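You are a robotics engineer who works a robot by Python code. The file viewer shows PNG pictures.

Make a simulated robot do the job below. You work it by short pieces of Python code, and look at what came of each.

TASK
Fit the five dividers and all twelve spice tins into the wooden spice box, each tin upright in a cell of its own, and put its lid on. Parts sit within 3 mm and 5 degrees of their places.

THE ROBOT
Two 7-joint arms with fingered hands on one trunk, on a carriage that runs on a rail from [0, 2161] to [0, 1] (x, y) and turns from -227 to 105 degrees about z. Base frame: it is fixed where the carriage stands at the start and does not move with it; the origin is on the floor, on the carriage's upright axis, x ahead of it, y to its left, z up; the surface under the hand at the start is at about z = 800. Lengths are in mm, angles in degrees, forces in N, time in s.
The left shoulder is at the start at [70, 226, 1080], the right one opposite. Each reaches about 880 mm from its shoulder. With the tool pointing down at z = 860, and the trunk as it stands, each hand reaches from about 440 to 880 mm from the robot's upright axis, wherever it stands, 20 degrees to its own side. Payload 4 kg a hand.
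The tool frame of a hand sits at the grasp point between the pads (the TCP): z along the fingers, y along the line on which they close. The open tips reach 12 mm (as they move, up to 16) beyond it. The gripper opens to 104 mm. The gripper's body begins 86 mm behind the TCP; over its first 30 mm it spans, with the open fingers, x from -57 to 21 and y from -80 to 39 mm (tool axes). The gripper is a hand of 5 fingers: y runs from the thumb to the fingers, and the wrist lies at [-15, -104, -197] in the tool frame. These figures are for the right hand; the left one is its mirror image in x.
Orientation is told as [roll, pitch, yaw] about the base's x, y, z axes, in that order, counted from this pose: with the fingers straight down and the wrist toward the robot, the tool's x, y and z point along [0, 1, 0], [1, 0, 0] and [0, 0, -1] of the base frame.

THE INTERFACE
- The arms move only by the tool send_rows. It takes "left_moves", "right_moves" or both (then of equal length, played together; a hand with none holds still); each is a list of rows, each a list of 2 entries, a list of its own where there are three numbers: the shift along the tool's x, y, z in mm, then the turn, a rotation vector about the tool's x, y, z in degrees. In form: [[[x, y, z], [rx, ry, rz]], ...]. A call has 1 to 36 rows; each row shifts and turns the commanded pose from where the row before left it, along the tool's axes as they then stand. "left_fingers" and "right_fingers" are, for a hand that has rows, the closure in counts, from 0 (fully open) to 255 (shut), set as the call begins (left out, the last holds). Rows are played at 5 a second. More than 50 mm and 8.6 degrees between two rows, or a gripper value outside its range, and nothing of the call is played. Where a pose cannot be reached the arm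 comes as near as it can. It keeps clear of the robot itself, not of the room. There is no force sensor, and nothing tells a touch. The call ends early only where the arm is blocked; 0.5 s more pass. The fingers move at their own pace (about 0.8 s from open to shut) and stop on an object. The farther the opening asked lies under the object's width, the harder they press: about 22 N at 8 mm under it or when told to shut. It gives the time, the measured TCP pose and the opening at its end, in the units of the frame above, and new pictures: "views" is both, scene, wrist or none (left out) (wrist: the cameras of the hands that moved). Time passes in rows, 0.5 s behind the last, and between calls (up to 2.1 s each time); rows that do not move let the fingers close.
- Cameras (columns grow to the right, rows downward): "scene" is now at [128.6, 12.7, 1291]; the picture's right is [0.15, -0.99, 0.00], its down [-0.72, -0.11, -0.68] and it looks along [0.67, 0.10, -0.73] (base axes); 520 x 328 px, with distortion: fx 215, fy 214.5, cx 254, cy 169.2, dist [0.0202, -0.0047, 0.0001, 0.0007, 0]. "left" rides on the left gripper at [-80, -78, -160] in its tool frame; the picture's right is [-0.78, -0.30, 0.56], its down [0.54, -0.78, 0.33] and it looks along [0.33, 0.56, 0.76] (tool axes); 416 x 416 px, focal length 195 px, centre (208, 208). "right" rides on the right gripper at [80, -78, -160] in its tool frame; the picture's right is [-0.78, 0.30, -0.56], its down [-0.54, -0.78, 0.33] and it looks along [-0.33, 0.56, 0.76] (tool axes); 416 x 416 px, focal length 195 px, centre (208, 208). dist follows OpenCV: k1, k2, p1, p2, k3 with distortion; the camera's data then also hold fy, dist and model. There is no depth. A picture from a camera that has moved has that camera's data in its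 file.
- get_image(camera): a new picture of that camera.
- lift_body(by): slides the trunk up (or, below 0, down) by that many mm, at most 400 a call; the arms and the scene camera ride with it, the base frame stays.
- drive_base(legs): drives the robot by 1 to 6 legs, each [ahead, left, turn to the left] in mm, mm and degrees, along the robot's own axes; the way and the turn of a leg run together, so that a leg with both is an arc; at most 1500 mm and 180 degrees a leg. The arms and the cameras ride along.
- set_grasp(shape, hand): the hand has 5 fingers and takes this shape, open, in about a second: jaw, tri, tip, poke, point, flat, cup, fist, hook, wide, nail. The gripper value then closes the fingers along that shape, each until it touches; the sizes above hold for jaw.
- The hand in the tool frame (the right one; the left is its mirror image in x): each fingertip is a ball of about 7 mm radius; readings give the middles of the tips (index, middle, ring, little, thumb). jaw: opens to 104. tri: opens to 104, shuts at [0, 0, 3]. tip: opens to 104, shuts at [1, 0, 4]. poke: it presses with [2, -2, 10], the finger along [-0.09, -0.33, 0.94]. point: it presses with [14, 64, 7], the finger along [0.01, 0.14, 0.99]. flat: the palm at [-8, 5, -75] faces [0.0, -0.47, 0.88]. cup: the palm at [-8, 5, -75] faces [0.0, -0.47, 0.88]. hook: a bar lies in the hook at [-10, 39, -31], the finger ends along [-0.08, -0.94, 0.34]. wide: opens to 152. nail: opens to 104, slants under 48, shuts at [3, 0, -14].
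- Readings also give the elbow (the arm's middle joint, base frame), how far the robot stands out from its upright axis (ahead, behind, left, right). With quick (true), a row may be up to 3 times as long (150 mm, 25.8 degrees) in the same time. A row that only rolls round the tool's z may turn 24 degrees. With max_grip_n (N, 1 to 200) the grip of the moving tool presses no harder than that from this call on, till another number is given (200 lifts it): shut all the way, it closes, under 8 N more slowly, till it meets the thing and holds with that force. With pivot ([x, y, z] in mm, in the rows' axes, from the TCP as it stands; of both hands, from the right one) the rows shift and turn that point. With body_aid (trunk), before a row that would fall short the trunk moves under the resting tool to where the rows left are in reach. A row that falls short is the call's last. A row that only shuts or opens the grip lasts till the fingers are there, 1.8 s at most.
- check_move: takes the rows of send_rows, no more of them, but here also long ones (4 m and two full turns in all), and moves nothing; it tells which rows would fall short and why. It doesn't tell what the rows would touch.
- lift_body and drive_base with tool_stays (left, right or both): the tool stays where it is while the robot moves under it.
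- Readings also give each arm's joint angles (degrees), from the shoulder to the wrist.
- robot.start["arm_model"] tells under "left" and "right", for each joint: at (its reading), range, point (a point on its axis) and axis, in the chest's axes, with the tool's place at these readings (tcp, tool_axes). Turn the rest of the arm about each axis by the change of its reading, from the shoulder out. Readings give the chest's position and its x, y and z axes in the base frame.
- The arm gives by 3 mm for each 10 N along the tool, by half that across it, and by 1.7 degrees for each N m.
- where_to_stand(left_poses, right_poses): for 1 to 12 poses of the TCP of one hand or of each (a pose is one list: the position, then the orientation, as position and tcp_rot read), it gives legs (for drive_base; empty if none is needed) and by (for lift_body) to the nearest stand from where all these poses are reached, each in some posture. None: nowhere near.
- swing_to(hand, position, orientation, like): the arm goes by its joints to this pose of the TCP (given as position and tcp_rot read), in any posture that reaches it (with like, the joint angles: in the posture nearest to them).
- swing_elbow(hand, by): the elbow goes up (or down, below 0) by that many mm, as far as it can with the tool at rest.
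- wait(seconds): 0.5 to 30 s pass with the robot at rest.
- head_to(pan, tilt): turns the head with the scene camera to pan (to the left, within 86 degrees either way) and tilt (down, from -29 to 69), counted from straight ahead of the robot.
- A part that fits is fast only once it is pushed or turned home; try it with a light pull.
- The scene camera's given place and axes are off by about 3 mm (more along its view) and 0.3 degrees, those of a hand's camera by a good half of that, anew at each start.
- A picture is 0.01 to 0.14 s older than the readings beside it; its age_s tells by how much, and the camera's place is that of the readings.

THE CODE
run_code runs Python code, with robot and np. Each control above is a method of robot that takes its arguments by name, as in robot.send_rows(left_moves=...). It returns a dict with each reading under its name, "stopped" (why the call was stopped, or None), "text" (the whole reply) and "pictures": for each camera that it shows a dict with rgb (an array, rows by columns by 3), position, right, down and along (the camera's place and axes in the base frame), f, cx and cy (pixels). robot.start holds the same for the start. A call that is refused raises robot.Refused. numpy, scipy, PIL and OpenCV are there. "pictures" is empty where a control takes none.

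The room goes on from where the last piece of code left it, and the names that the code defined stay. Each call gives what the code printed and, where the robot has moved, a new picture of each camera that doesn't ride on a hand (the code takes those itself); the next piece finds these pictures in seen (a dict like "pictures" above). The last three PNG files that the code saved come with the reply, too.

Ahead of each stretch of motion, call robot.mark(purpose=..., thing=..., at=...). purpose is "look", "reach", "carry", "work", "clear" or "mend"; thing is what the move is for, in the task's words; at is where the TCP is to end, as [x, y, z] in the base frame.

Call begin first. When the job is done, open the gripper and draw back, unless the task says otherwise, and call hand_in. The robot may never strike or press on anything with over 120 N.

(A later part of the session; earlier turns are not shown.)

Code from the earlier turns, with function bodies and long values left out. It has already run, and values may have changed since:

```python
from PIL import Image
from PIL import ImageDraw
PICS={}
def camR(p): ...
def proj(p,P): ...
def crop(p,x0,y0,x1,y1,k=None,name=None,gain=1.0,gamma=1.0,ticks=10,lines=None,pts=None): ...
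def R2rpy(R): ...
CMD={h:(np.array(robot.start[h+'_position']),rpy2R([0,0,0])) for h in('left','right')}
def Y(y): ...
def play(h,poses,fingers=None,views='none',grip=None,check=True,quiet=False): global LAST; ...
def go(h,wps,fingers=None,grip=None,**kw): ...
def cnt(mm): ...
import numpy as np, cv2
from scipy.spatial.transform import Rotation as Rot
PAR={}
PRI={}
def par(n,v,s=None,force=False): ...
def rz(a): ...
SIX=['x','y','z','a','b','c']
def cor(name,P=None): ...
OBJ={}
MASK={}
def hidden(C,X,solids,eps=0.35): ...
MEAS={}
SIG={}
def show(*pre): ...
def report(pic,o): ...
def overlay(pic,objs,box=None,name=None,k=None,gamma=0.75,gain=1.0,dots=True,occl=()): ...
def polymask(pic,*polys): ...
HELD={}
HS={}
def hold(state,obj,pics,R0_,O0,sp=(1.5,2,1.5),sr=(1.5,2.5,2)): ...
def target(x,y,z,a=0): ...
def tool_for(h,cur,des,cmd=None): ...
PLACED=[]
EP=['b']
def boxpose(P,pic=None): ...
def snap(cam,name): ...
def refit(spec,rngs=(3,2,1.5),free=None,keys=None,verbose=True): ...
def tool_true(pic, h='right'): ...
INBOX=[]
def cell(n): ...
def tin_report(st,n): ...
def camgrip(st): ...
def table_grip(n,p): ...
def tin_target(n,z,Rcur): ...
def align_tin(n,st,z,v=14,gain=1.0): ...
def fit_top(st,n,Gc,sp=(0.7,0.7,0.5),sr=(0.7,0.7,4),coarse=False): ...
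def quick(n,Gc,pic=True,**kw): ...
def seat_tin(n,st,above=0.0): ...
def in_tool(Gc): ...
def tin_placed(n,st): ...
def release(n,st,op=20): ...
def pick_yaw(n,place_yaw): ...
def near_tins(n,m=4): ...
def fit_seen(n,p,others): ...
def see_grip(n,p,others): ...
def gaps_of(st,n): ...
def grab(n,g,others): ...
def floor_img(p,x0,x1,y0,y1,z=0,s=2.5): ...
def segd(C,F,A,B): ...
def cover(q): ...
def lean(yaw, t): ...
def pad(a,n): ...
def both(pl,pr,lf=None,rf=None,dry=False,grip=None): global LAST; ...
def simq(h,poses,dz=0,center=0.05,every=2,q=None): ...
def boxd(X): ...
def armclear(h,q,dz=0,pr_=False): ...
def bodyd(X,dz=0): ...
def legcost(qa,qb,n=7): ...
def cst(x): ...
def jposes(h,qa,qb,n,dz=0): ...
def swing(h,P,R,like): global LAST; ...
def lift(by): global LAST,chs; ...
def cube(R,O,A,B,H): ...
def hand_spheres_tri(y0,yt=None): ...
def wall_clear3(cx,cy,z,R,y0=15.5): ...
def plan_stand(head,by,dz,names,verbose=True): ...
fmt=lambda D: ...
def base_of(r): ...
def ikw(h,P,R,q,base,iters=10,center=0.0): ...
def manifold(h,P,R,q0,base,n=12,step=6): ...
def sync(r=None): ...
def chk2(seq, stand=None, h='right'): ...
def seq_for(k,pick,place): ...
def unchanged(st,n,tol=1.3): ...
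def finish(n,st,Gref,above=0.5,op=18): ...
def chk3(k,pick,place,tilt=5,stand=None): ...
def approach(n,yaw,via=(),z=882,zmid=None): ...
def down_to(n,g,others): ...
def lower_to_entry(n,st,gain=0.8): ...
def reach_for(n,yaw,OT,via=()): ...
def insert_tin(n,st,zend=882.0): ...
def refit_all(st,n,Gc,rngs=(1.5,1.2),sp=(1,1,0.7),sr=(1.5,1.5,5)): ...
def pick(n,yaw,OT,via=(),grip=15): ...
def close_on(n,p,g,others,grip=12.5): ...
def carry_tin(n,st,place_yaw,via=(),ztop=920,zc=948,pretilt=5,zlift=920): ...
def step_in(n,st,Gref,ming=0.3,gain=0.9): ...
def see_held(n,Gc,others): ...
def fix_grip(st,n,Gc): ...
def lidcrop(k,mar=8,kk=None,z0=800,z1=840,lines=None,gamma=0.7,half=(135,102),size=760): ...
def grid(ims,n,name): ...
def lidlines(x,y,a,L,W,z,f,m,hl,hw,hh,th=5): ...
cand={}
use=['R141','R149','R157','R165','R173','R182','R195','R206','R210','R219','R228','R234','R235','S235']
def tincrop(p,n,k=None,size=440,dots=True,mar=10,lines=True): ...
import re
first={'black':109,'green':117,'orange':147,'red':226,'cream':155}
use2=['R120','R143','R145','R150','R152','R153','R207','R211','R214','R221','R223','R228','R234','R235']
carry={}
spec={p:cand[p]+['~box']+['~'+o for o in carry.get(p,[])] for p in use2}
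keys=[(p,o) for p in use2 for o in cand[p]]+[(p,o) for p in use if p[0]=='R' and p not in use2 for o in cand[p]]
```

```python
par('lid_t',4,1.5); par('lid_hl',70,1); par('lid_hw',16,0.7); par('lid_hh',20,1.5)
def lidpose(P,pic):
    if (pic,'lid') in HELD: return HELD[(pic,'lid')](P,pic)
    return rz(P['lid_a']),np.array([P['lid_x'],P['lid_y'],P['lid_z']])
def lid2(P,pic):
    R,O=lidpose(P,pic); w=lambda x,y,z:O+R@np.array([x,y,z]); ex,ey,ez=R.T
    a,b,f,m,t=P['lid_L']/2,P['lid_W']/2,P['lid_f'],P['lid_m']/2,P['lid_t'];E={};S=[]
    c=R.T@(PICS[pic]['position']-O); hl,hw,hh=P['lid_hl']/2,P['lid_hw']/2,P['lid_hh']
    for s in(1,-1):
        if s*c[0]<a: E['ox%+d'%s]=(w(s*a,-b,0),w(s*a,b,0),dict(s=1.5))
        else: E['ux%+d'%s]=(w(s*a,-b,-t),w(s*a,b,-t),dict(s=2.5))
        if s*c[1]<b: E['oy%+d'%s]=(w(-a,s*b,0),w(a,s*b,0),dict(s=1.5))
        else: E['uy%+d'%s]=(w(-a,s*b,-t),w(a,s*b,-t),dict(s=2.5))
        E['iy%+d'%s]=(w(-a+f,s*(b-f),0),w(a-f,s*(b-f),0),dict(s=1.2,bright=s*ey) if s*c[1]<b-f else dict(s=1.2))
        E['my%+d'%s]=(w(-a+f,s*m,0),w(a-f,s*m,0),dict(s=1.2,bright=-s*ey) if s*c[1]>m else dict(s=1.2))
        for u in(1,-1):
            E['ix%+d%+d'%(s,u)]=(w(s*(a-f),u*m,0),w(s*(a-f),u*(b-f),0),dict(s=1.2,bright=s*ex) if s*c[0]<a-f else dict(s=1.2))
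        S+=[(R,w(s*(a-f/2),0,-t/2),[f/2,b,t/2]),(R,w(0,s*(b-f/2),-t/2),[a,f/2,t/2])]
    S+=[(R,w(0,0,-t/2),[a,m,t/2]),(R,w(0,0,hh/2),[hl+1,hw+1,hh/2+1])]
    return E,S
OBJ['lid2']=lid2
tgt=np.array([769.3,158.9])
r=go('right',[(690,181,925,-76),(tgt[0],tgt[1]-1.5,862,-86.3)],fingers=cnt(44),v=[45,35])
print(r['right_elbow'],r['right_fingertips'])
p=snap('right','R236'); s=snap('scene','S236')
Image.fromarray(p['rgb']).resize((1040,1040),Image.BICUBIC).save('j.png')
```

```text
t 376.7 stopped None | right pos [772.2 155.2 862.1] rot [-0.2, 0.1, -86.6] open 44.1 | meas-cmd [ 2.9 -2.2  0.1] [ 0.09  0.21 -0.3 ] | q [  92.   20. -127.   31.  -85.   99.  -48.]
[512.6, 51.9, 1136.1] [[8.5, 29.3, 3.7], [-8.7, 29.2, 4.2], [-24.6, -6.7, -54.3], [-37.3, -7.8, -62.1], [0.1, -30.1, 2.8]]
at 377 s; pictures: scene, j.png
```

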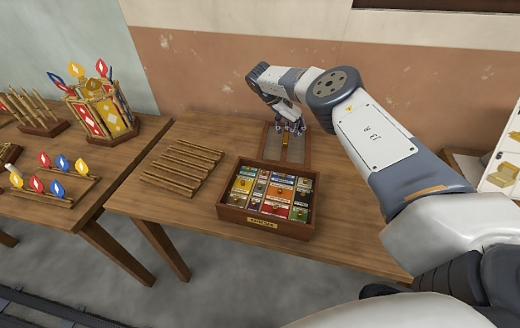

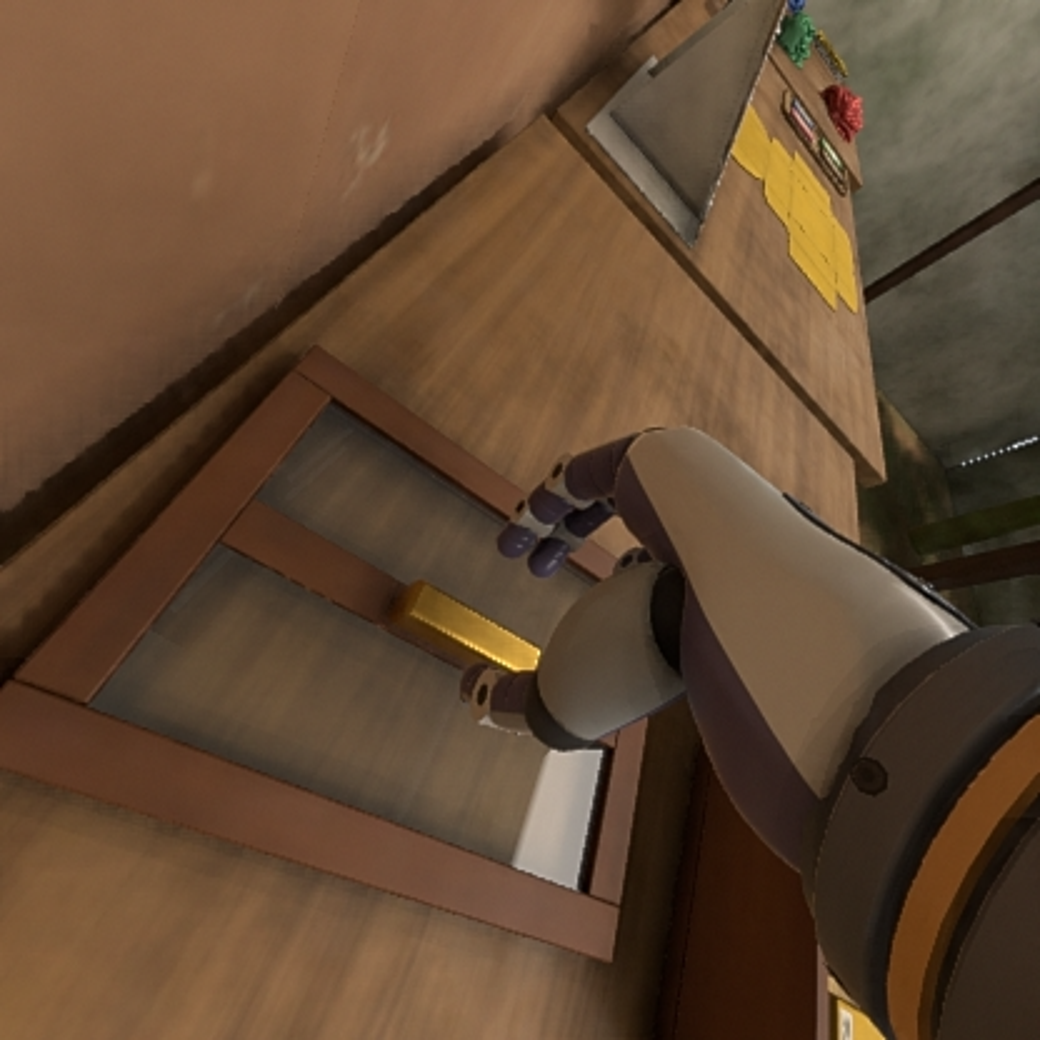

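```python
HM=[(198,213),(205,200),(225,180),(255,171),(275,170),(320,200),(390,250),(416,248),(416,416),(325,416),(320,352),(275,290),(240,300),(215,296),(185,288),(183,270),(195,264),(214,266),(222,243),(245,228),(240,215),(222,232),(208,230)]
polymask('R236',HM)
cor('R236'); PRI.update({'pic_R236_%s'%k:(0,2.0 if k in 'xyz' else 0.15) for k in SIX})
cor('S236'); 
for k in SIX: PAR['pic_S236_'+k]=PAR['pic_S235_'+k]; PRI['pic_S236_'+k]=(PAR['pic_S235_'+k],0.5 if k in 'xyz' else 0.06)
lp=['R169','R103','R101','L4','R146','R158','R235','R236']
spec={p:['lid2','~box'] for p in lp}
fr=lambda k:k in('lid_x','lid_y','lid_a','lid_z','lid_L','lid_W','lid_f','lid_m','lid_t') or k.startswith('pic_R236_')
refit(spec,rngs=(3.5,2,1.3),free=fr,keys=[(p,'lid2') for p in lp])
show('lid_','pic_R236_')
for p in lp: report(p,'lid2')
Pt,Rt=tool_true('R236'); print('tool true',Pt,R2rpy(Rt), 'lid in tool',Rt.T@(lidpose(PAR,'R236')[1]-Pt))
overlay('R236',['lid2'],name='k.png',k=4)
```

```text
N 1922 chi/N 0.28 step 0.183
N 1884 chi/N 0.24 step 0.013
N 1832 chi/N 0.21 step 0.004
lid_ x 768.67(0.08)  y 158.94(0.04)  a 3.74(0.03)  L 251.82(0.19)  W 190.92(0.15)  z 812.48(0.05)  f 19.96(0.07)  m 21.58(0.10)  t 1.31(0.28)  hl 70.00(0.00)  hw 16.00(0.00)  hh 20.00(0.00)
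pic_R236_ x 0.08(0.43)  y 0.20(0.40)  z -1.78(0.30)  a -0.14(0.11)  b -0.12(0.09)  c 0.05(0.05)
R169 lid2 uy+1:0.30/31 iy+1:0.17/29 my+1:-0.30/38 ux-1:0.13/25 oy-1:0.38/49 iy-1:0.14/46 my-1:0.21/16 ix-1+1:-0.01/10 ix-1-1:-0.01/6
R103 lid2 ox+1:0.43/29 iy+1:0.07/22 my+1:-0.09/20 ix+1+1:-0.19/10 ix+1-1:0.12/9 ux-1:-0.09/22 uy-1:-0.18/35 iy-1:0.00/30 my-1:-0.04/35 ix-1-1:-0.13/18
R101 lid2 ox+1:0.44/26 oy+1:-0.14/38 iy+1:0.06/29 my+1:0.01/13 ix+1+1:-0.11/8 ix+1-1:0.09/8 ux-1:0.29/48 uy-1:0.10/26 iy-1:0.04/21 my-1:0.09/20 ix-1+1:0.30/15 ix-1-1:-0.24/13
L4 lid2 ox+1:0.38/19 oy+1:0.21/23 iy+1:0.37/20 my+1:0.55/13 ix+1+1:0.17/7 ix+1-1:0.05/8 ux-1:-0.01/36 oy-1:0.30/32 iy-1:-0.04/25 my-1:0.14/13 ix-1+1:0.34/11 ix-1-1:-0.42/13
R146 lid2 ox+1:-1.12/24 uy+1:0.24/22 iy+1:0.14/20 my+1:-0.11/15 ux-1:-0.38/1 oy-1:-0.71/21 iy-1:-0.86/18 my-1:-0.23/8 ix-1+1:-0.40/10 ix-1-1:0.67/7
R158 lid2 uy+1:0.04/20 iy+1:-0.68/18 my+1:0.25/17 ux-1:0.05/30 oy-1:0.37/41 iy-1:0.09/37 my-1:0.22/14 ix-1+1:-0.00/11 ix-1-1:-0.01/8
R235 lid2 ox+1:0.29/25 uy+1:-1.15/21 iy+1:-1.12/29 my+1:-0.66/28 ix+1+1:-0.28/9 ix+1-1:-0.01/6 ux-1:-0.68/22 oy-1:-0.51/27 iy-1:-0.80/24 my-1:-0.81/13 ix-1+1:-0.32/8 ix-1-1:0.07/5
R236 lid2 ox+1:0.05/45 oy+1:0.41/62 iy+1:-0.20/52 my+1:0.22/24 ix+1+1:0.03/20 ix+1-1:-0.05/11 ox-1:0.11/21 oy-1:0.10/23 iy-1:-0.30/20 my-1:0.33/16 ix-1+1:-0.17/14
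tool true [771.57984928 155.85518807 861.22133926] [-8.92891870e-02  1.89026466e-02 -8.65419563e+01] lid in tool [-2.64161576 -3.23818358 48.74719801]
at 377 s; pictures: k.png
```

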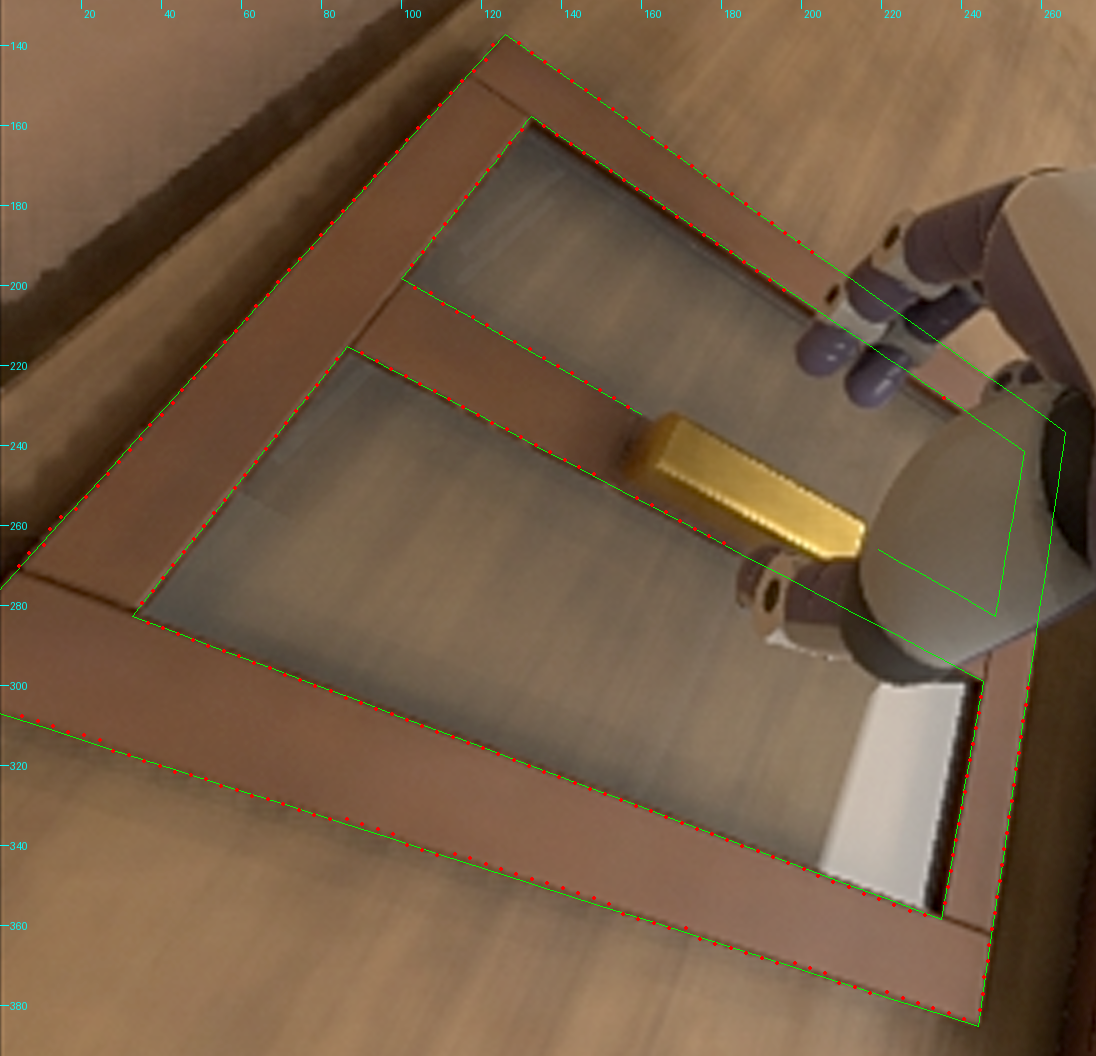

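```python
Pc,Rc=CMD['right']; Rn=rz(0.3)@Rc
d=Rt@np.array([-2.6,-3.2,0])
r=go('right',[(Pc+d+[0,0,-16],Rn),(Pc+d+[0,0,-34.0],Rn)],v=[14,9])
def lidfit(p,R0_=None,O0=None,mask=HM,rngs=(4,2,1.3),sp=(3,3,3),sr=(2,2,2),verbose=False):
    st=p[1:]; polymask(p,mask)
    if R0_ is None: R0_,O0=lidpose(PAR,'R236')
    hold('L'+st,'lid',[p],R0_,O0,sp=sp,sr=sr)
    refit({p:['lid2']},rngs=rngs,free=lambda k:k.startswith('hL'+st+'_'),keys=[(p,'lid2')],verbose=verbose)
    R,O=lidpose(PAR,p); Pt,Rt=tool_true(p); report(p,'lid2'); show('hL'+st+'_')
    print('lid in tool',(Rt.T@(O-Pt)).round(1),'rot',Rot.from_matrix(Rt.T@R@np.diag([1,-1,-1])).as_rotvec(degrees=True).round(2),'| world',O.round(1),'up',np.degrees(R[:2,2]).round(2),'yaw %.2f'%np.degrees(np.arctan2(R[1,0],R[0,0])))
    q=cor(p); C=camR(q); return C@R,C@(O-q['position'])
snap('right','R237'); G=lidfit('R237')
overlay('R237',['lid2'],name='a.png',k=3,box=(0,90,330,416))
```

```text
t 378.2 stopped None | right pos [767.5 158.7 828.4] rot [-0.1, 0.0, -86.0] open 44.1 | meas-cmd [ 1.  -1.7  0.4] [-0.01  0.1   0.  ] | q [  88.   19. -127.   28.  -85.   96.  -48.]
R237 lid2 ox+1:-0.08/44 oy+1:0.01/68 iy+1:-0.18/60 my+1:0.01/31 ix+1+1:0.07/23 ix+1-1:0.01/12 ox-1:0.17/23 oy-1:0.15/26 iy-1:-0.19/21 my-1:0.16/18 ix-1+1:-0.17/15
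hL237_ x -1.63(0.08)  y 0.19(0.06)  z 1.27(0.10)  a 0.25(0.13)  b -0.04(0.12)  c 0.15(0.04)
lid in tool [ 0.4  0.9 15.4] rot [0.22 0.11 0.11] | world [767.  159.  813.8] up [-0.02 -0.25] yaw 3.90
at 378 s; pictures: scene, a.png
```

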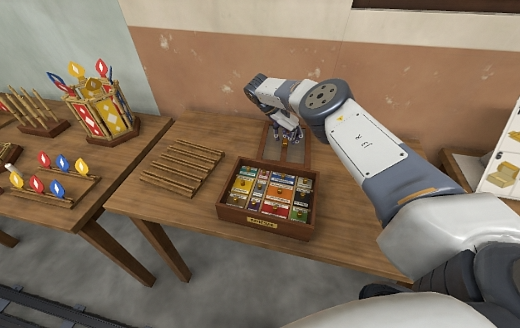

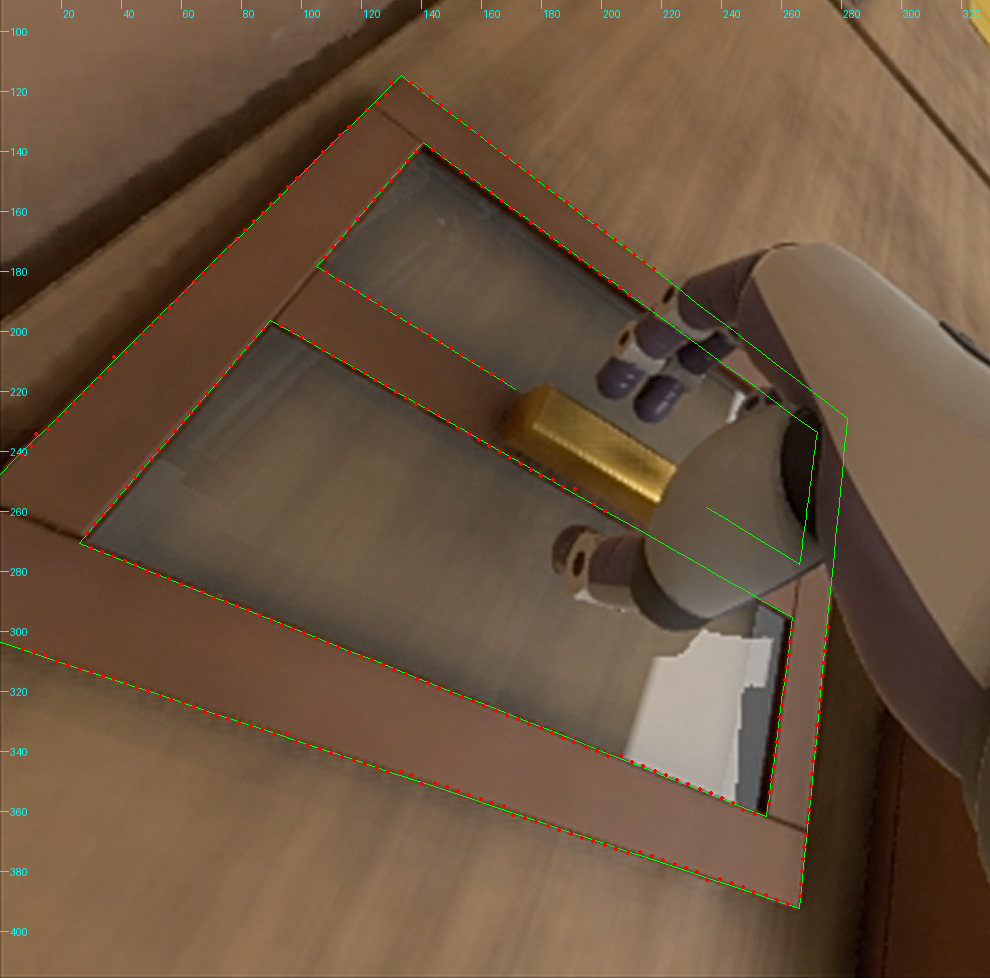

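```python
Pc,Rc=CMD['right']; P1=Pc+[0,0,-1.2]
r=play('right',[(P1,Rc)]*5,fingers=255,grip=18); print(r['right_fingertips'],r['right_opening'])
snap('right','R238'); G=lidfit('R238')
if 11<r['right_opening']<20:
    robot.mark(purpose='carry',thing='lid',at=[488.3,166.0,893.])
    r=go('right',[(P1+[0,0,10],Rc),(P1+[0,0,30],Rc)],v=[6,14]); print(r['right_fingertips'],r['right_opening'])
    snap('right','R239'); q=cor('R239'); C=camR(q); G=lidfit('R239',C.T@G[0],q['position']+C.T@G[1],rngs=(7,4,2,1.3),sr=(4,4,3))
    overlay('R239',['lid2'],name='b.png',k=3,box=(0,90,330,416))
```

```text
t 379.7 stopped None | right pos [768.  157.7 827.7] rot [-0.1, 0.0, -86.0] open 14.4 | meas-cmd [ 1.5 -2.7  0.9] [-0.01  0.1   0.  ] | q [  88.   19. -127.   28.  -85.   96.  -48.]
[[9.5, 14.2, 4.4], [-8.2, 15.2, 4.3], [-24.6, -6.7, -54.3], [-36.8, -8.0, -61.9], [0.3, -14.9, 2.6]] 14.4
R238 lid2 ox+1:0.13/45 oy+1:0.09/68 iy+1:-0.13/61 my+1:-0.01/23 ix+1+1:0.02/23 ix+1-1:-0.00/12 ox-1:0.16/23 oy-1:0.17/26 iy-1:-0.18/21 my-1:0.04/18 ix-1+1:-0.18/15
hL238_ x -0.58(0.07)  y -0.15(0.06)  z 0.75(0.10)  a 0.32(0.13)  b -0.08(0.11)  c 0.09(0.04)
lid in tool [ 0.3  0.4 14.2] rot [0.31 0.14 0.14] | world [768.1 158.7 813.2] up [-0.06 -0.33] yaw 3.83
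t 381.5 stopped None | right pos [767.1 158.9 855.2] rot [-0.1, 0.0, -86.0] open 12.8 | meas-cmd [ 0.6 -1.5 -1.6] [-0.01  0.1   0.  ] | q [  92.   20. -126.   32.  -85.   99.  -47.]
[[9.5, 14.2, 4.4], [-8.8, 13.7, 4.0], [-25.4, -4.1, -66.1], [-37.1, -5.2, -71.3], [-0.5, -13.7, 2.1]] 12.8
R239 lid2 ox+1:-0.23/45 oy+1:-0.66/69 iy+1:0.74/61 my+1:-0.19/19 ix+1+1:0.04/23 ix+1-1:-0.10/12 ox-1:0.18/23 oy-1:0.15/26 iy-1:-0.17/21 my-1:0.09/18 ix-1+1:-0.16/15
hL239_ x -0.13(0.08)  y -0.36(0.06)  z 0.17(0.09)  a 0.71(0.12)  b 0.64(0.11)  c 0.09(0.04)
lid in tool [ 0.2  0.7 14.1] rot [ 1.02 -0.5   0.05] | world [766.9 158.9 842.8] up [ 0.69 -1.08] yaw 4.00
at 382 s; pictures: scene, b.png
```

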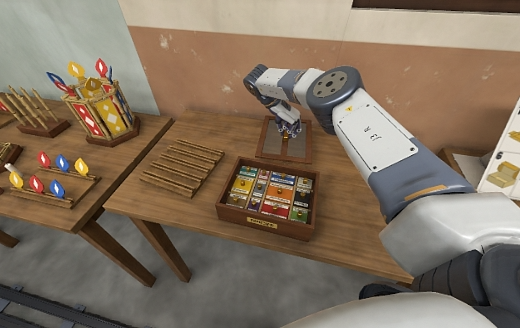

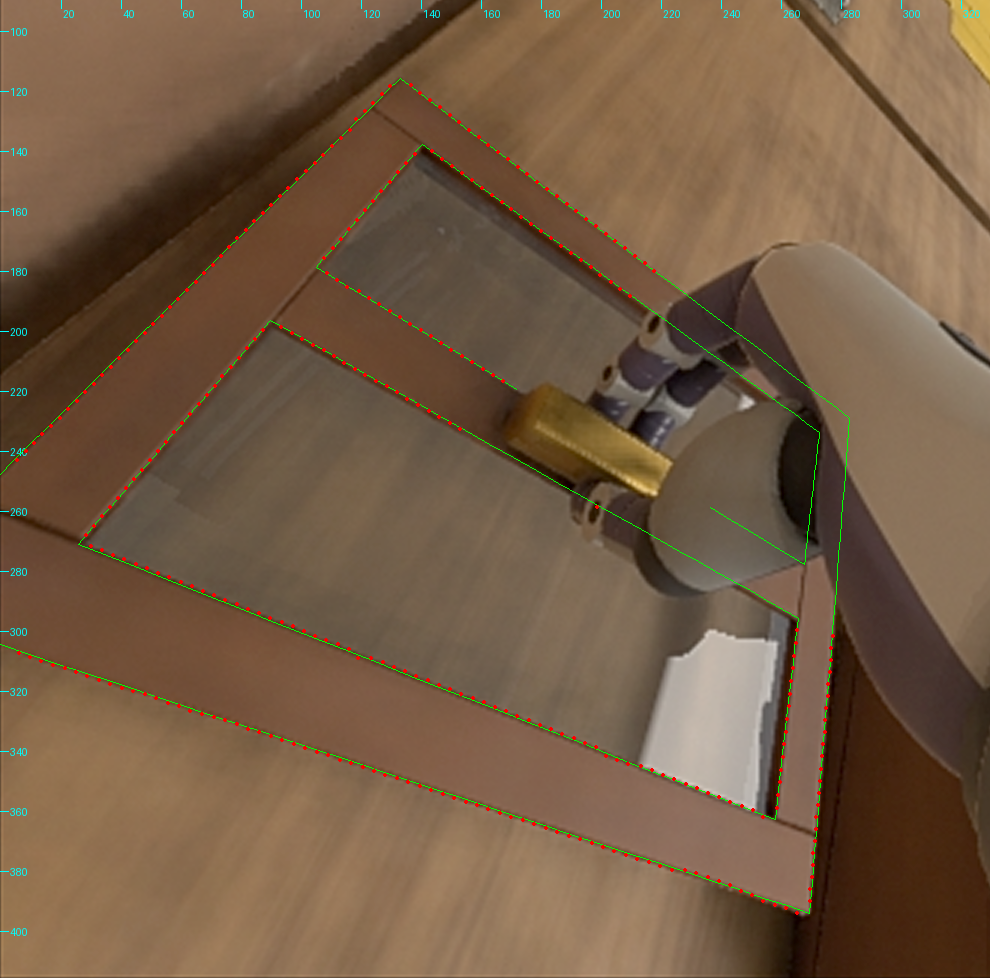

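```python
Rb,Ob=boxpose(PAR); print(Ob,PAR[EP[-1]+'_a'])
Pc,Rc=CMD['right']; Rf=Y(-1.6)
Pf=np.array([Ob[0]-0.5,Ob[1]-1.0,913.])
r=go('right',[((748,160,928),Y(-85)),((Pf[0]+12,Pf[1],930),Y(-4)),(Pf,Rf)],v=[24,30,9],w=7); print(r['right_fingertips'],r['right_opening'])
snap('right','R240'); snap('scene','S240'); snap('left','L240')
q=cor('R240'); C=camR(q); G=lidfit('R240',C.T@G[0],q['position']+C.T@G[1],rngs=(5,3,2,1.3),sr=(4,4,3))
Image.fromarray(PICS['R240']['rgb']).resize((1040,1040),Image.BICUBIC).save('c.png')
crop(PICS['S240'],190,110,340,255,k=7,name='d.png',gamma=0.75)
Image.fromarray(PICS['L240']['rgb']).resize((832,832),Image.BICUBIC).save('e.png')
```

```text
[488.31702225 166.01288099   0.        ] -1.532405360020574
t 385.8 stopped None | right pos [488.8 165.2 912.4] rot [-0.1, 0.2, -1.8] open 12.7 | meas-cmd [ 1.   0.2 -0.6] [-0.09  0.2  -0.2 ] | q [ 115.   47. -124.  135. -118.   90.  -51.]
[[7.4, 13.8, 4.1], [-10.9, 13.0, 4.2], [-25.5, -4.2, -65.1], [-37.1, -5.2, -71.3], [-0.5, -13.7, 2.1]] 12.7
R240 lid2 ox+1:0.40/45 oy+1:0.80/69 iy+1:-0.19/61 my+1:0.06/27 ix+1+1:-0.25/23 ix+1-1:-0.06/12 ox-1:-0.09/23 oy-1:0.20/25 iy-1:-0.47/20 my-1:0.18/18 ix-1+1:0.04/16
hL240_ x -0.21(0.08)  y 0.56(0.06)  z -0.38(0.10)  a 0.10(0.12)  b 0.62(0.11)  c -0.93(0.04)
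lid in tool [ 0.   0.2 14.4] rot [ 1.12 -1.13  0.97] | world [489.9 166.1 898.3] up [1.35 1.27] yaw 87.29
at 386 s; pictures: scene, c.png, d.png, e.png
```

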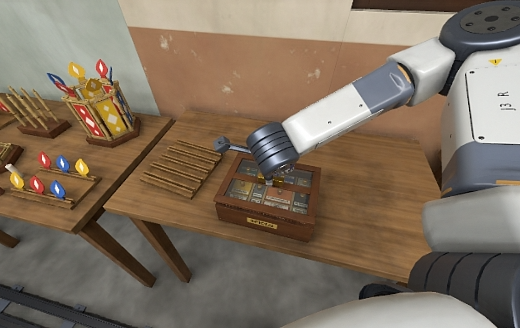

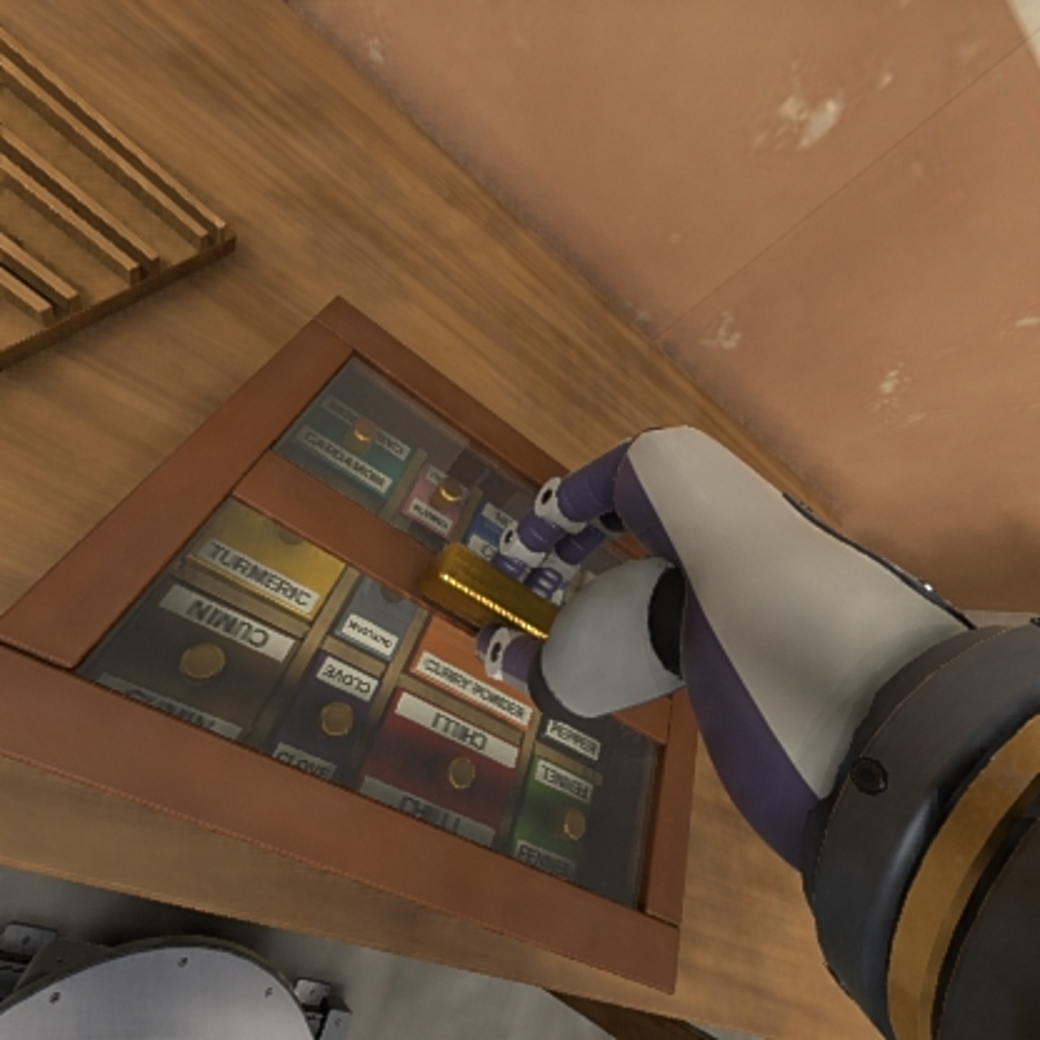

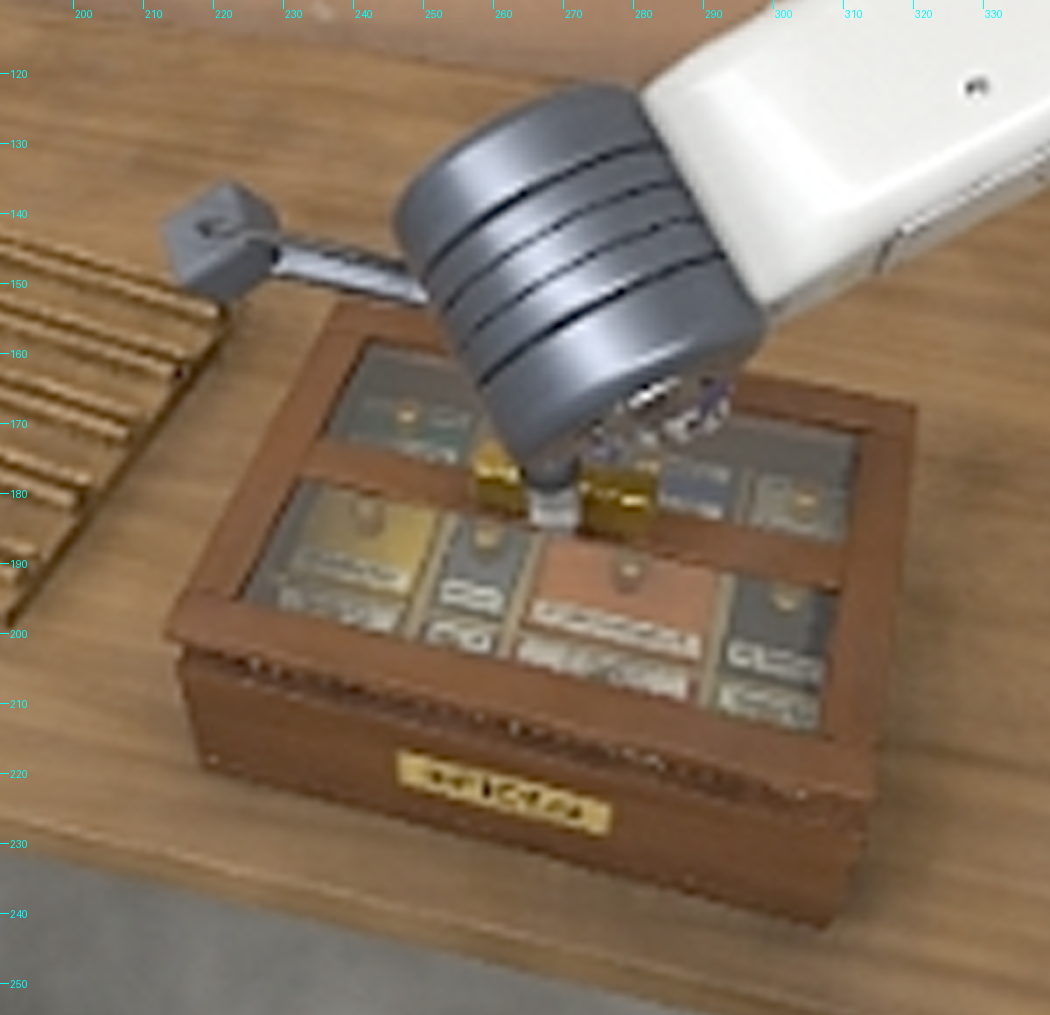

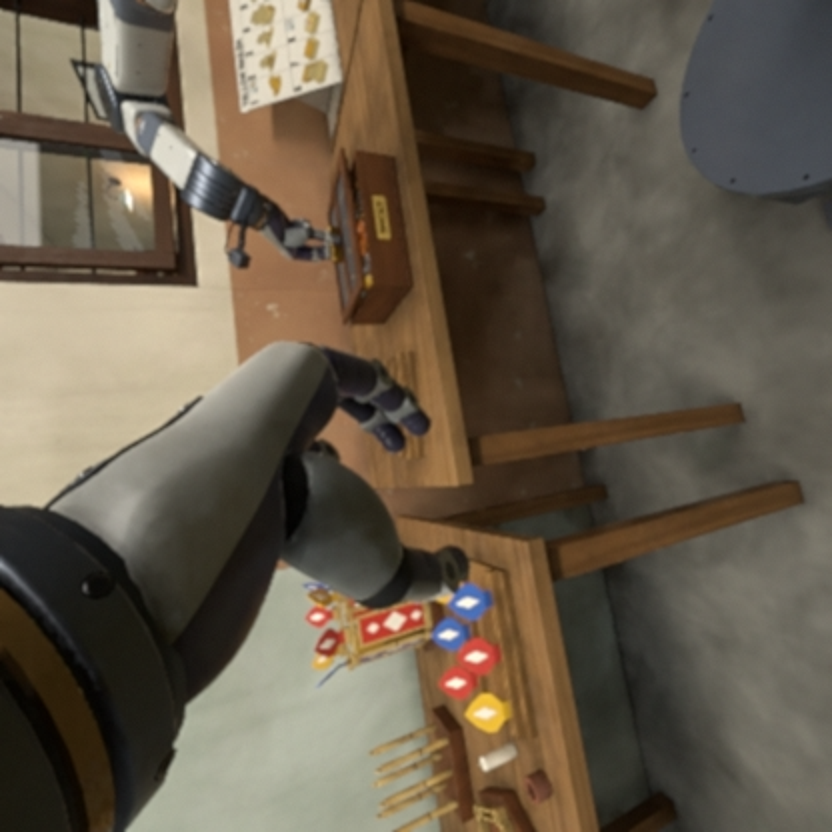

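```python
def boxfit(p,rngs=(3.5,2,1.3)):
    for o in PLACED+INBOX: HELD[(p,o)]=HS['in'+o]
    PRI.update({'pic_%s_%s'%(p,k):(0,2.0 if k in 'xyz' else 0.15) for k in SIX})
    obs=PLACED+INBOX
    refit({p:obs+['~lid2','~box']},rngs=rngs,free=lambda k:k.startswith('pic_'+p+'_'),keys=[(p,o) for o in obs])
    show('pic_'+p+'_')
def lid_rel(p):
    R,O=lidpose(PAR,p); Rb,Ob=boxpose(PAR); R=Rb.T@R; O=Rb.T@(O-Ob); yaw=np.degrees(np.arctan2(R[1,0],R[0,0]))-90
    bot=O+R@[0,0,-12.5]
    cs=np.array([bot+R@[s*117,t*86,0] for s in(1,-1) for t in(1,-1)])
    print(p,'top',O.round(2),'lip centre',bot.round(2),'up',np.degrees(R[:2,2]).round(2),'yaw %.2f'%yaw,'lip corner heights over rim',(cs[:,2]-PAR['b_z']).round(1))
    return R,O
boxfit('R240'); q=cor('R240'); C=camR(q); G=lidfit('R240',C.T@G[0],q['position']+C.T@G[1],rngs=(2,1.3),sr=(4,4,3)); lid_rel('R240')
overlay('R240',['lid2']+PLACED+INBOX,name='a.png',k=4,box=(0,110,290,410),gain=1.15,dots=True,occl=['box'])
```

```text
N 447 chi/N 1.04 step 0.664
N 420 chi/N 0.71 step 0.416
N 409 chi/N 0.63 step 0.090
pic_R240_ x -2.26(0.34)  y 2.35(0.34)  z 0.29(0.27)  a -0.13(0.08)  b 0.11(0.09)  c 0.02(0.03)
R240 lid2 ox+1:0.38/45 oy+1:0.35/69 iy+1:-0.17/61 my+1:0.06/27 ix+1+1:-0.25/23 ix+1-1:-0.06/12 ox-1:-0.09/23 oy-1:0.20/25 iy-1:-0.46/20 my-1:0.17/18 ix-1+1:0.05/16
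hL240_ x -0.02(0.08)  y 0.01(0.06)  z 0.02(0.10)  a 0.02(0.12)  b -0.03(0.11)  c 0.01(0.04)
lid in tool [-0.   0.1 14.4] rot [ 1.14 -1.1   0.96] | world [487.3 168.1 898.6] up [1.48 1.37] yaw 87.32
R240 top [ -1.04   2.02 898.65] lip centre [ -1.36   1.71 886.16] up [1.45 1.41] yaw -1.15 lip corner heights over rim [10.7  6.4 16.6 12.3]
at 386 s; pictures: a.png
```

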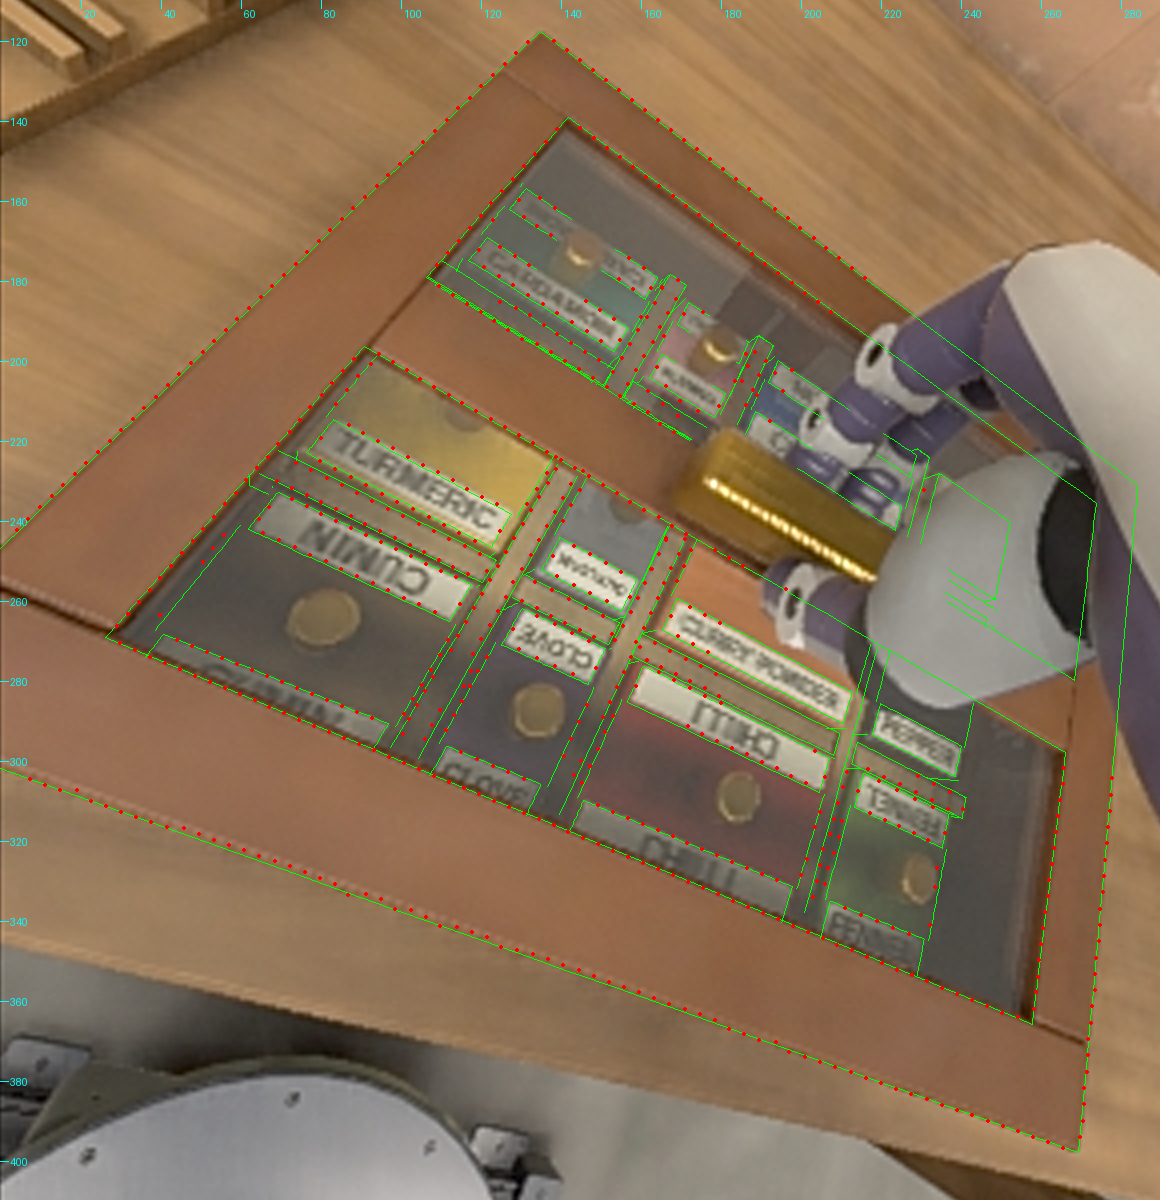

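```python
cur=lidpose(PAR,'R240'); des=target(0,0,PAR['b_z']+12.5+4.0,90)
Pn,Rn=tool_for('right',cur,des); print(Pn,R2rpy(Rn))
Pc,Rc=CMD['right']
r=go('right',[(np.r_[Pn[:2],Pc[2]-2],Rn),(Pn,Rn)],v=[4,4],w=1.5); print(r['right_fingertips'])
def look(nm):
    global G
    p='R'+nm; snap('right',p); snap('scene','S'+nm)
    for k in SIX: cor(p); PAR['pic_%s_%s'%(p,k)]=PAR['pic_R240_'+k]
    q=cor(p); C=camR(q); G=lidfit(p,C.T@G[0],q['position']+C.T@G[1],rngs=(4,2,1.3),sr=(4,4,3))
    boxfit(p); q=cor(p); C=camR(q); G=lidfit(p,C.T@G[0],q['position']+C.T@G[1],rngs=(1.5,),sr=(4,4,3)); return lid_rel(p)
look('241')
s='S241'; cor(s)
for k in SIX: PAR['pic_%s_%s'%(s,k)]=PAR['pic_S235_'+k]
HELD[(s,'lid')]=HELD[('R241','lid')]
overlay(s,['lid2','box'],name='b.png',k=9,box=(200,140,330,250),gain=1.15,dots=False)
```

```text
[488.50531214 162.6287252  905.45054515] [ 1.41195487 -1.44366917 -0.45000712]
t 387.1 stopped None | right pos [489.1 162.6 905.6] rot [1.2, -1.2, -0.6] open 12.8 | meas-cmd [ 0.6 -0.   0.1] [-0.21  0.25 -0.15] | q [ 114.   48. -126.  136. -123.   89.  -50.]
[[7.4, 13.8, 4.1], [-10.9, 13.0, 4.2], [-25.5, -4.2, -65.1], [-37.1, -5.2, -71.3], [-0.5, -13.7, 2.1]]
R241 lid2 ox+1:0.27/44 oy+1:0.46/69 iy+1:-0.16/61 my+1:-0.03/29 ix+1+1:-0.24/23 ix+1-1:-0.08/12 ox-1:-0.17/23 oy-1:0.17/25 iy-1:-0.47/20 my-1:0.58/18 ix-1+1:0.07/16
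hL241_ x -0.10(0.08)  y 0.04(0.06)  z 0.02(0.10)  a 0.04(0.13)  b -0.31(0.11)  c 0.48(0.04)
lid in tool [-0.1  0.1 14.4] rot [ 1.19 -0.79  0.49] | world [486.9 164.2 891.3] up [ 0.04 -0.35] yaw 88.93
N 467 chi/N 0.71 step 0.020
N 469 chi/N 0.66 step 0.036
N 448 chi/N 0.63 step 0.063
pic_R241_ x -1.78(0.30)  y 1.98(0.37)  z -0.15(0.24)  a -0.08(0.09)  b -0.05(0.08)  c 0.02(0.03)
R241 lid2 ox+1:0.27/44 oy+1:0.60/69 iy+1:-0.16/61 my+1:-0.03/29 ix+1+1:-0.23/23 ix+1-1:-0.08/12 ox-1:-0.18/23 oy-1:0.17/25 iy-1:-0.47/20 my-1:0.58/18 ix-1+1:0.07/16
hL241_ x 0.00(0.08)  y -0.00(0.06)  z -0.00(0.10)  a -0.00(0.13)  b 0.00(0.11)  c -0.00(0.04)
lid in tool [-0.1  0.1 14.4] rot [ 1.19 -0.79  0.49] | world [487.9 164.  891. ] up [-0.12 -0.4 ] yaw 88.92
R241 top [-3.6000e-01 -1.9700e+00  8.9097e+02] lip centre [-3.4000e-01 -1.8900e+00  8.7847e+02] up [-0.11 -0.41] yaw 0.46 lip corner heights over rim [4.5 4.8 2.8 3.1]
at 387 s; pictures: scene, b.png
```

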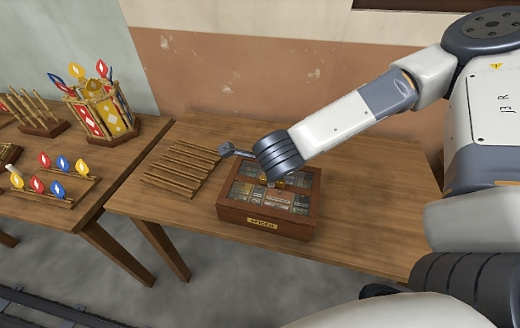

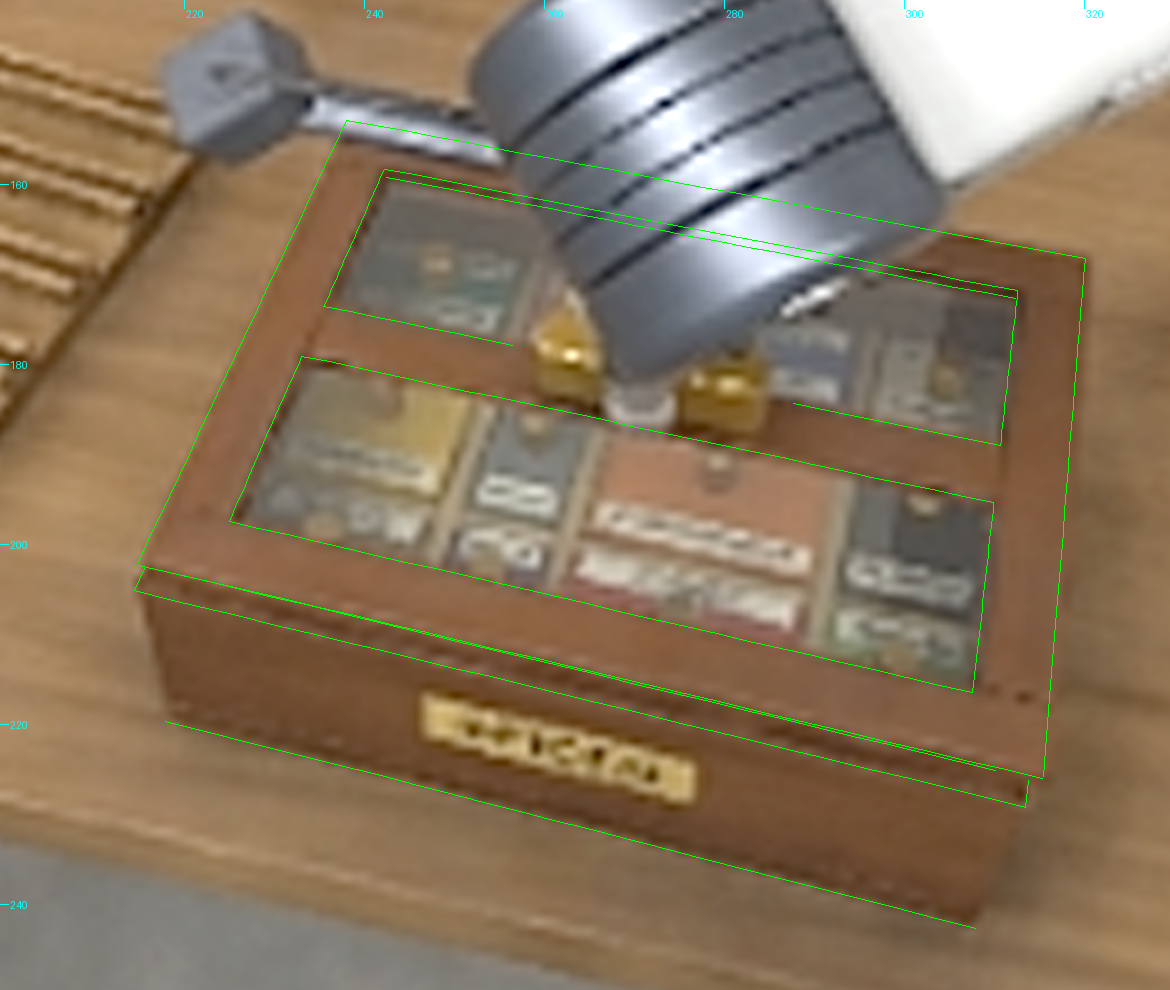

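```python
cur=lidpose(PAR,'R241'); des=target(0,0,PAR['b_z']+12.5+1.6,90)
Pn,Rn=tool_for('right',cur,des); print(Pn,R2rpy(Rn))
r=play('right',[(0.5*(Pn+CMD['right'][0]),Rn),(Pn,Rn)]); print(r['right_fingertips'])
look('242')
```

```text
[488.93796336 164.68972773 903.2535975 ] [ 1.00865103 -1.32746357 -0.89651806]
t 387.8 stopped None | right pos [488.2 164.6 903.5] rot [0.7, -1.2, -1.1] open 12.8 | meas-cmd [-0.7 -0.1  0.2] [-0.31  0.13 -0.21] | q [ 114.   47. -126.  136. -122.   90.  -49.]
[[7.4, 13.8, 4.1], [-10.9, 13.0, 4.2], [-25.5, -4.2, -65.1], [-37.1, -5.2, -71.3], [-0.5, -13.7, 2.1]]
R242 lid2 ox+1:0.37/44 oy+1:0.67/69 iy+1:-0.17/61 my+1:0.10/29 ix+1+1:-0.24/23 ix+1-1:-0.07/12 ox-1:-0.13/23 oy-1:0.21/25 iy-1:-0.43/20 my-1:0.11/17 ix-1+1:0.05/16
hL242_ x 0.02(0.08)  y 0.00(0.06)  z -0.09(0.10)  a 0.04(0.13)  b 0.25(0.11)  c 0.16(0.04)
lid in tool [-0.1  0.1 14.5] rot [ 1.23 -1.04  0.33] | world [487.3 168.1 889.9] up [0.13 0.47] yaw 88.60
N 451 chi/N 0.74 step 0.126
N 454 chi/N 0.68 step 0.073
N 442 chi/N 0.65 step 0.031
pic_R242_ x -1.61(0.32)  y 1.41(0.36)  z -0.10(0.26)  a -0.05(0.09)  b 0.09(0.09)  c -0.01(0.03)
R242 lid2 ox+1:0.36/44 oy+1:0.67/69 iy+1:-0.17/61 my+1:0.10/29 ix+1+1:-0.24/23 ix+1-1:-0.07/12 ox-1:-0.13/23 oy-1:0.21/25 iy-1:-0.43/20 my-1:0.10/18 ix-1+1:0.05/16
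hL242_ x -0.00(0.08)  y 0.00(0.06)  z 0.00(0.10)  a 0.00(0.13)  b -0.01(0.11)  c 0.00(0.04)
lid in tool [-0.1  0.1 14.5] rot [ 1.24 -1.03  0.33] | world [487.9 167.3 889.4] up [0.11 0.38] yaw 88.57
R242 top [-4.2000e-01  1.3100e+00  8.8942e+02] lip centre [-4.4000e-01  1.2300e+00  8.7692e+02] up [0.1  0.39] yaw 0.11 lip corner heights over rim [1.6 1.3 3.2 2.9]
at 388 s; pictures: scene
```

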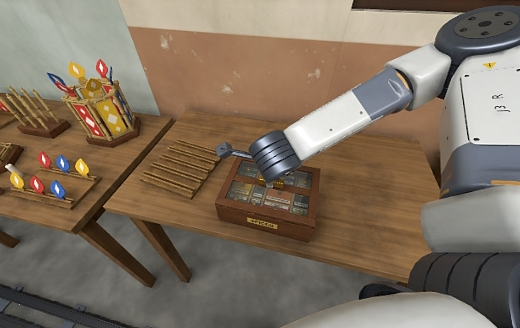

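```python
Pc,Rc=CMD['right']
r=play('right',[(Pc+[0.3,-0.9,-d],Rc) for d in (0.6,2.4,4.6)]); print(r['right_fingertips'])
look('243')
```

```text
t 388.9 stopped None | right pos [489.9 163.7 899.4] rot [0.7, -1.2, -1.1] open 12.8 | meas-cmd [ 0.7 -0.1  0.7] [-0.31  0.13 -0.21] | q [ 113.   47. -126.  136. -123.   89.  -49.]
[[7.4, 13.8, 4.1], [-10.9, 13.0, 4.2], [-25.5, -4.2, -65.1], [-37.1, -5.2, -71.3], [-0.5, -13.7, 2.1]]
R243 lid2 ox+1:0.35/44 oy+1:0.73/69 iy+1:-0.19/61 my+1:0.09/29 ix+1+1:-0.24/23 ix+1-1:-0.09/12 ox-1:-0.10/23 oy-1:0.19/25 iy-1:-0.43/20 my-1:0.23/18 ix-1+1:0.03/16
hL243_ x 0.04(0.08)  y 0.01(0.06)  z -0.02(0.10)  a 0.08(0.13)  b -0.17(0.11)  c -0.11(0.04)
lid in tool [-0.1  0.1 14.5] rot [ 1.31 -0.87  0.44] | world [488.1 166.4 884.8] up [0.24 0.25] yaw 88.45
N 471 chi/N 0.75 step 0.067
N 462 chi/N 0.72 step 0.039
N 453 chi/N 0.68 step 0.032
pic_R243_ x -2.81(0.30)  y 2.16(0.35)  z 0.18(0.24)  a -0.04(0.09)  b -0.02(0.09)  c 0.06(0.03)
R243 lid2 ox+1:0.36/44 oy+1:0.78/69 iy+1:-0.20/61 my+1:0.09/29 ix+1+1:-0.24/23 ix+1-1:-0.09/12 ox-1:-0.11/23 oy-1:0.19/25 iy-1:-0.43/20 my-1:0.23/18 ix-1+1:0.03/16
hL243_ x 0.01(0.08)  y -0.01(0.06)  z -0.01(0.10)  a -0.02(0.13)  b 0.02(0.11)  c -0.01(0.04)
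lid in tool [-0.   0.1 14.5] rot [ 1.3  -0.89  0.45] | world [488.  166.5 884.7] up [0.1  0.18] yaw 88.48
R243 top [-3.500e-01  5.000e-01  8.847e+02] lip centre [-3.700e-01  4.600e-01  8.722e+02] up [0.09 0.18] yaw 0.01 lip corner heights over rim [-2.7 -3.  -2.  -2.2]
at 389 s; pictures: scene
```

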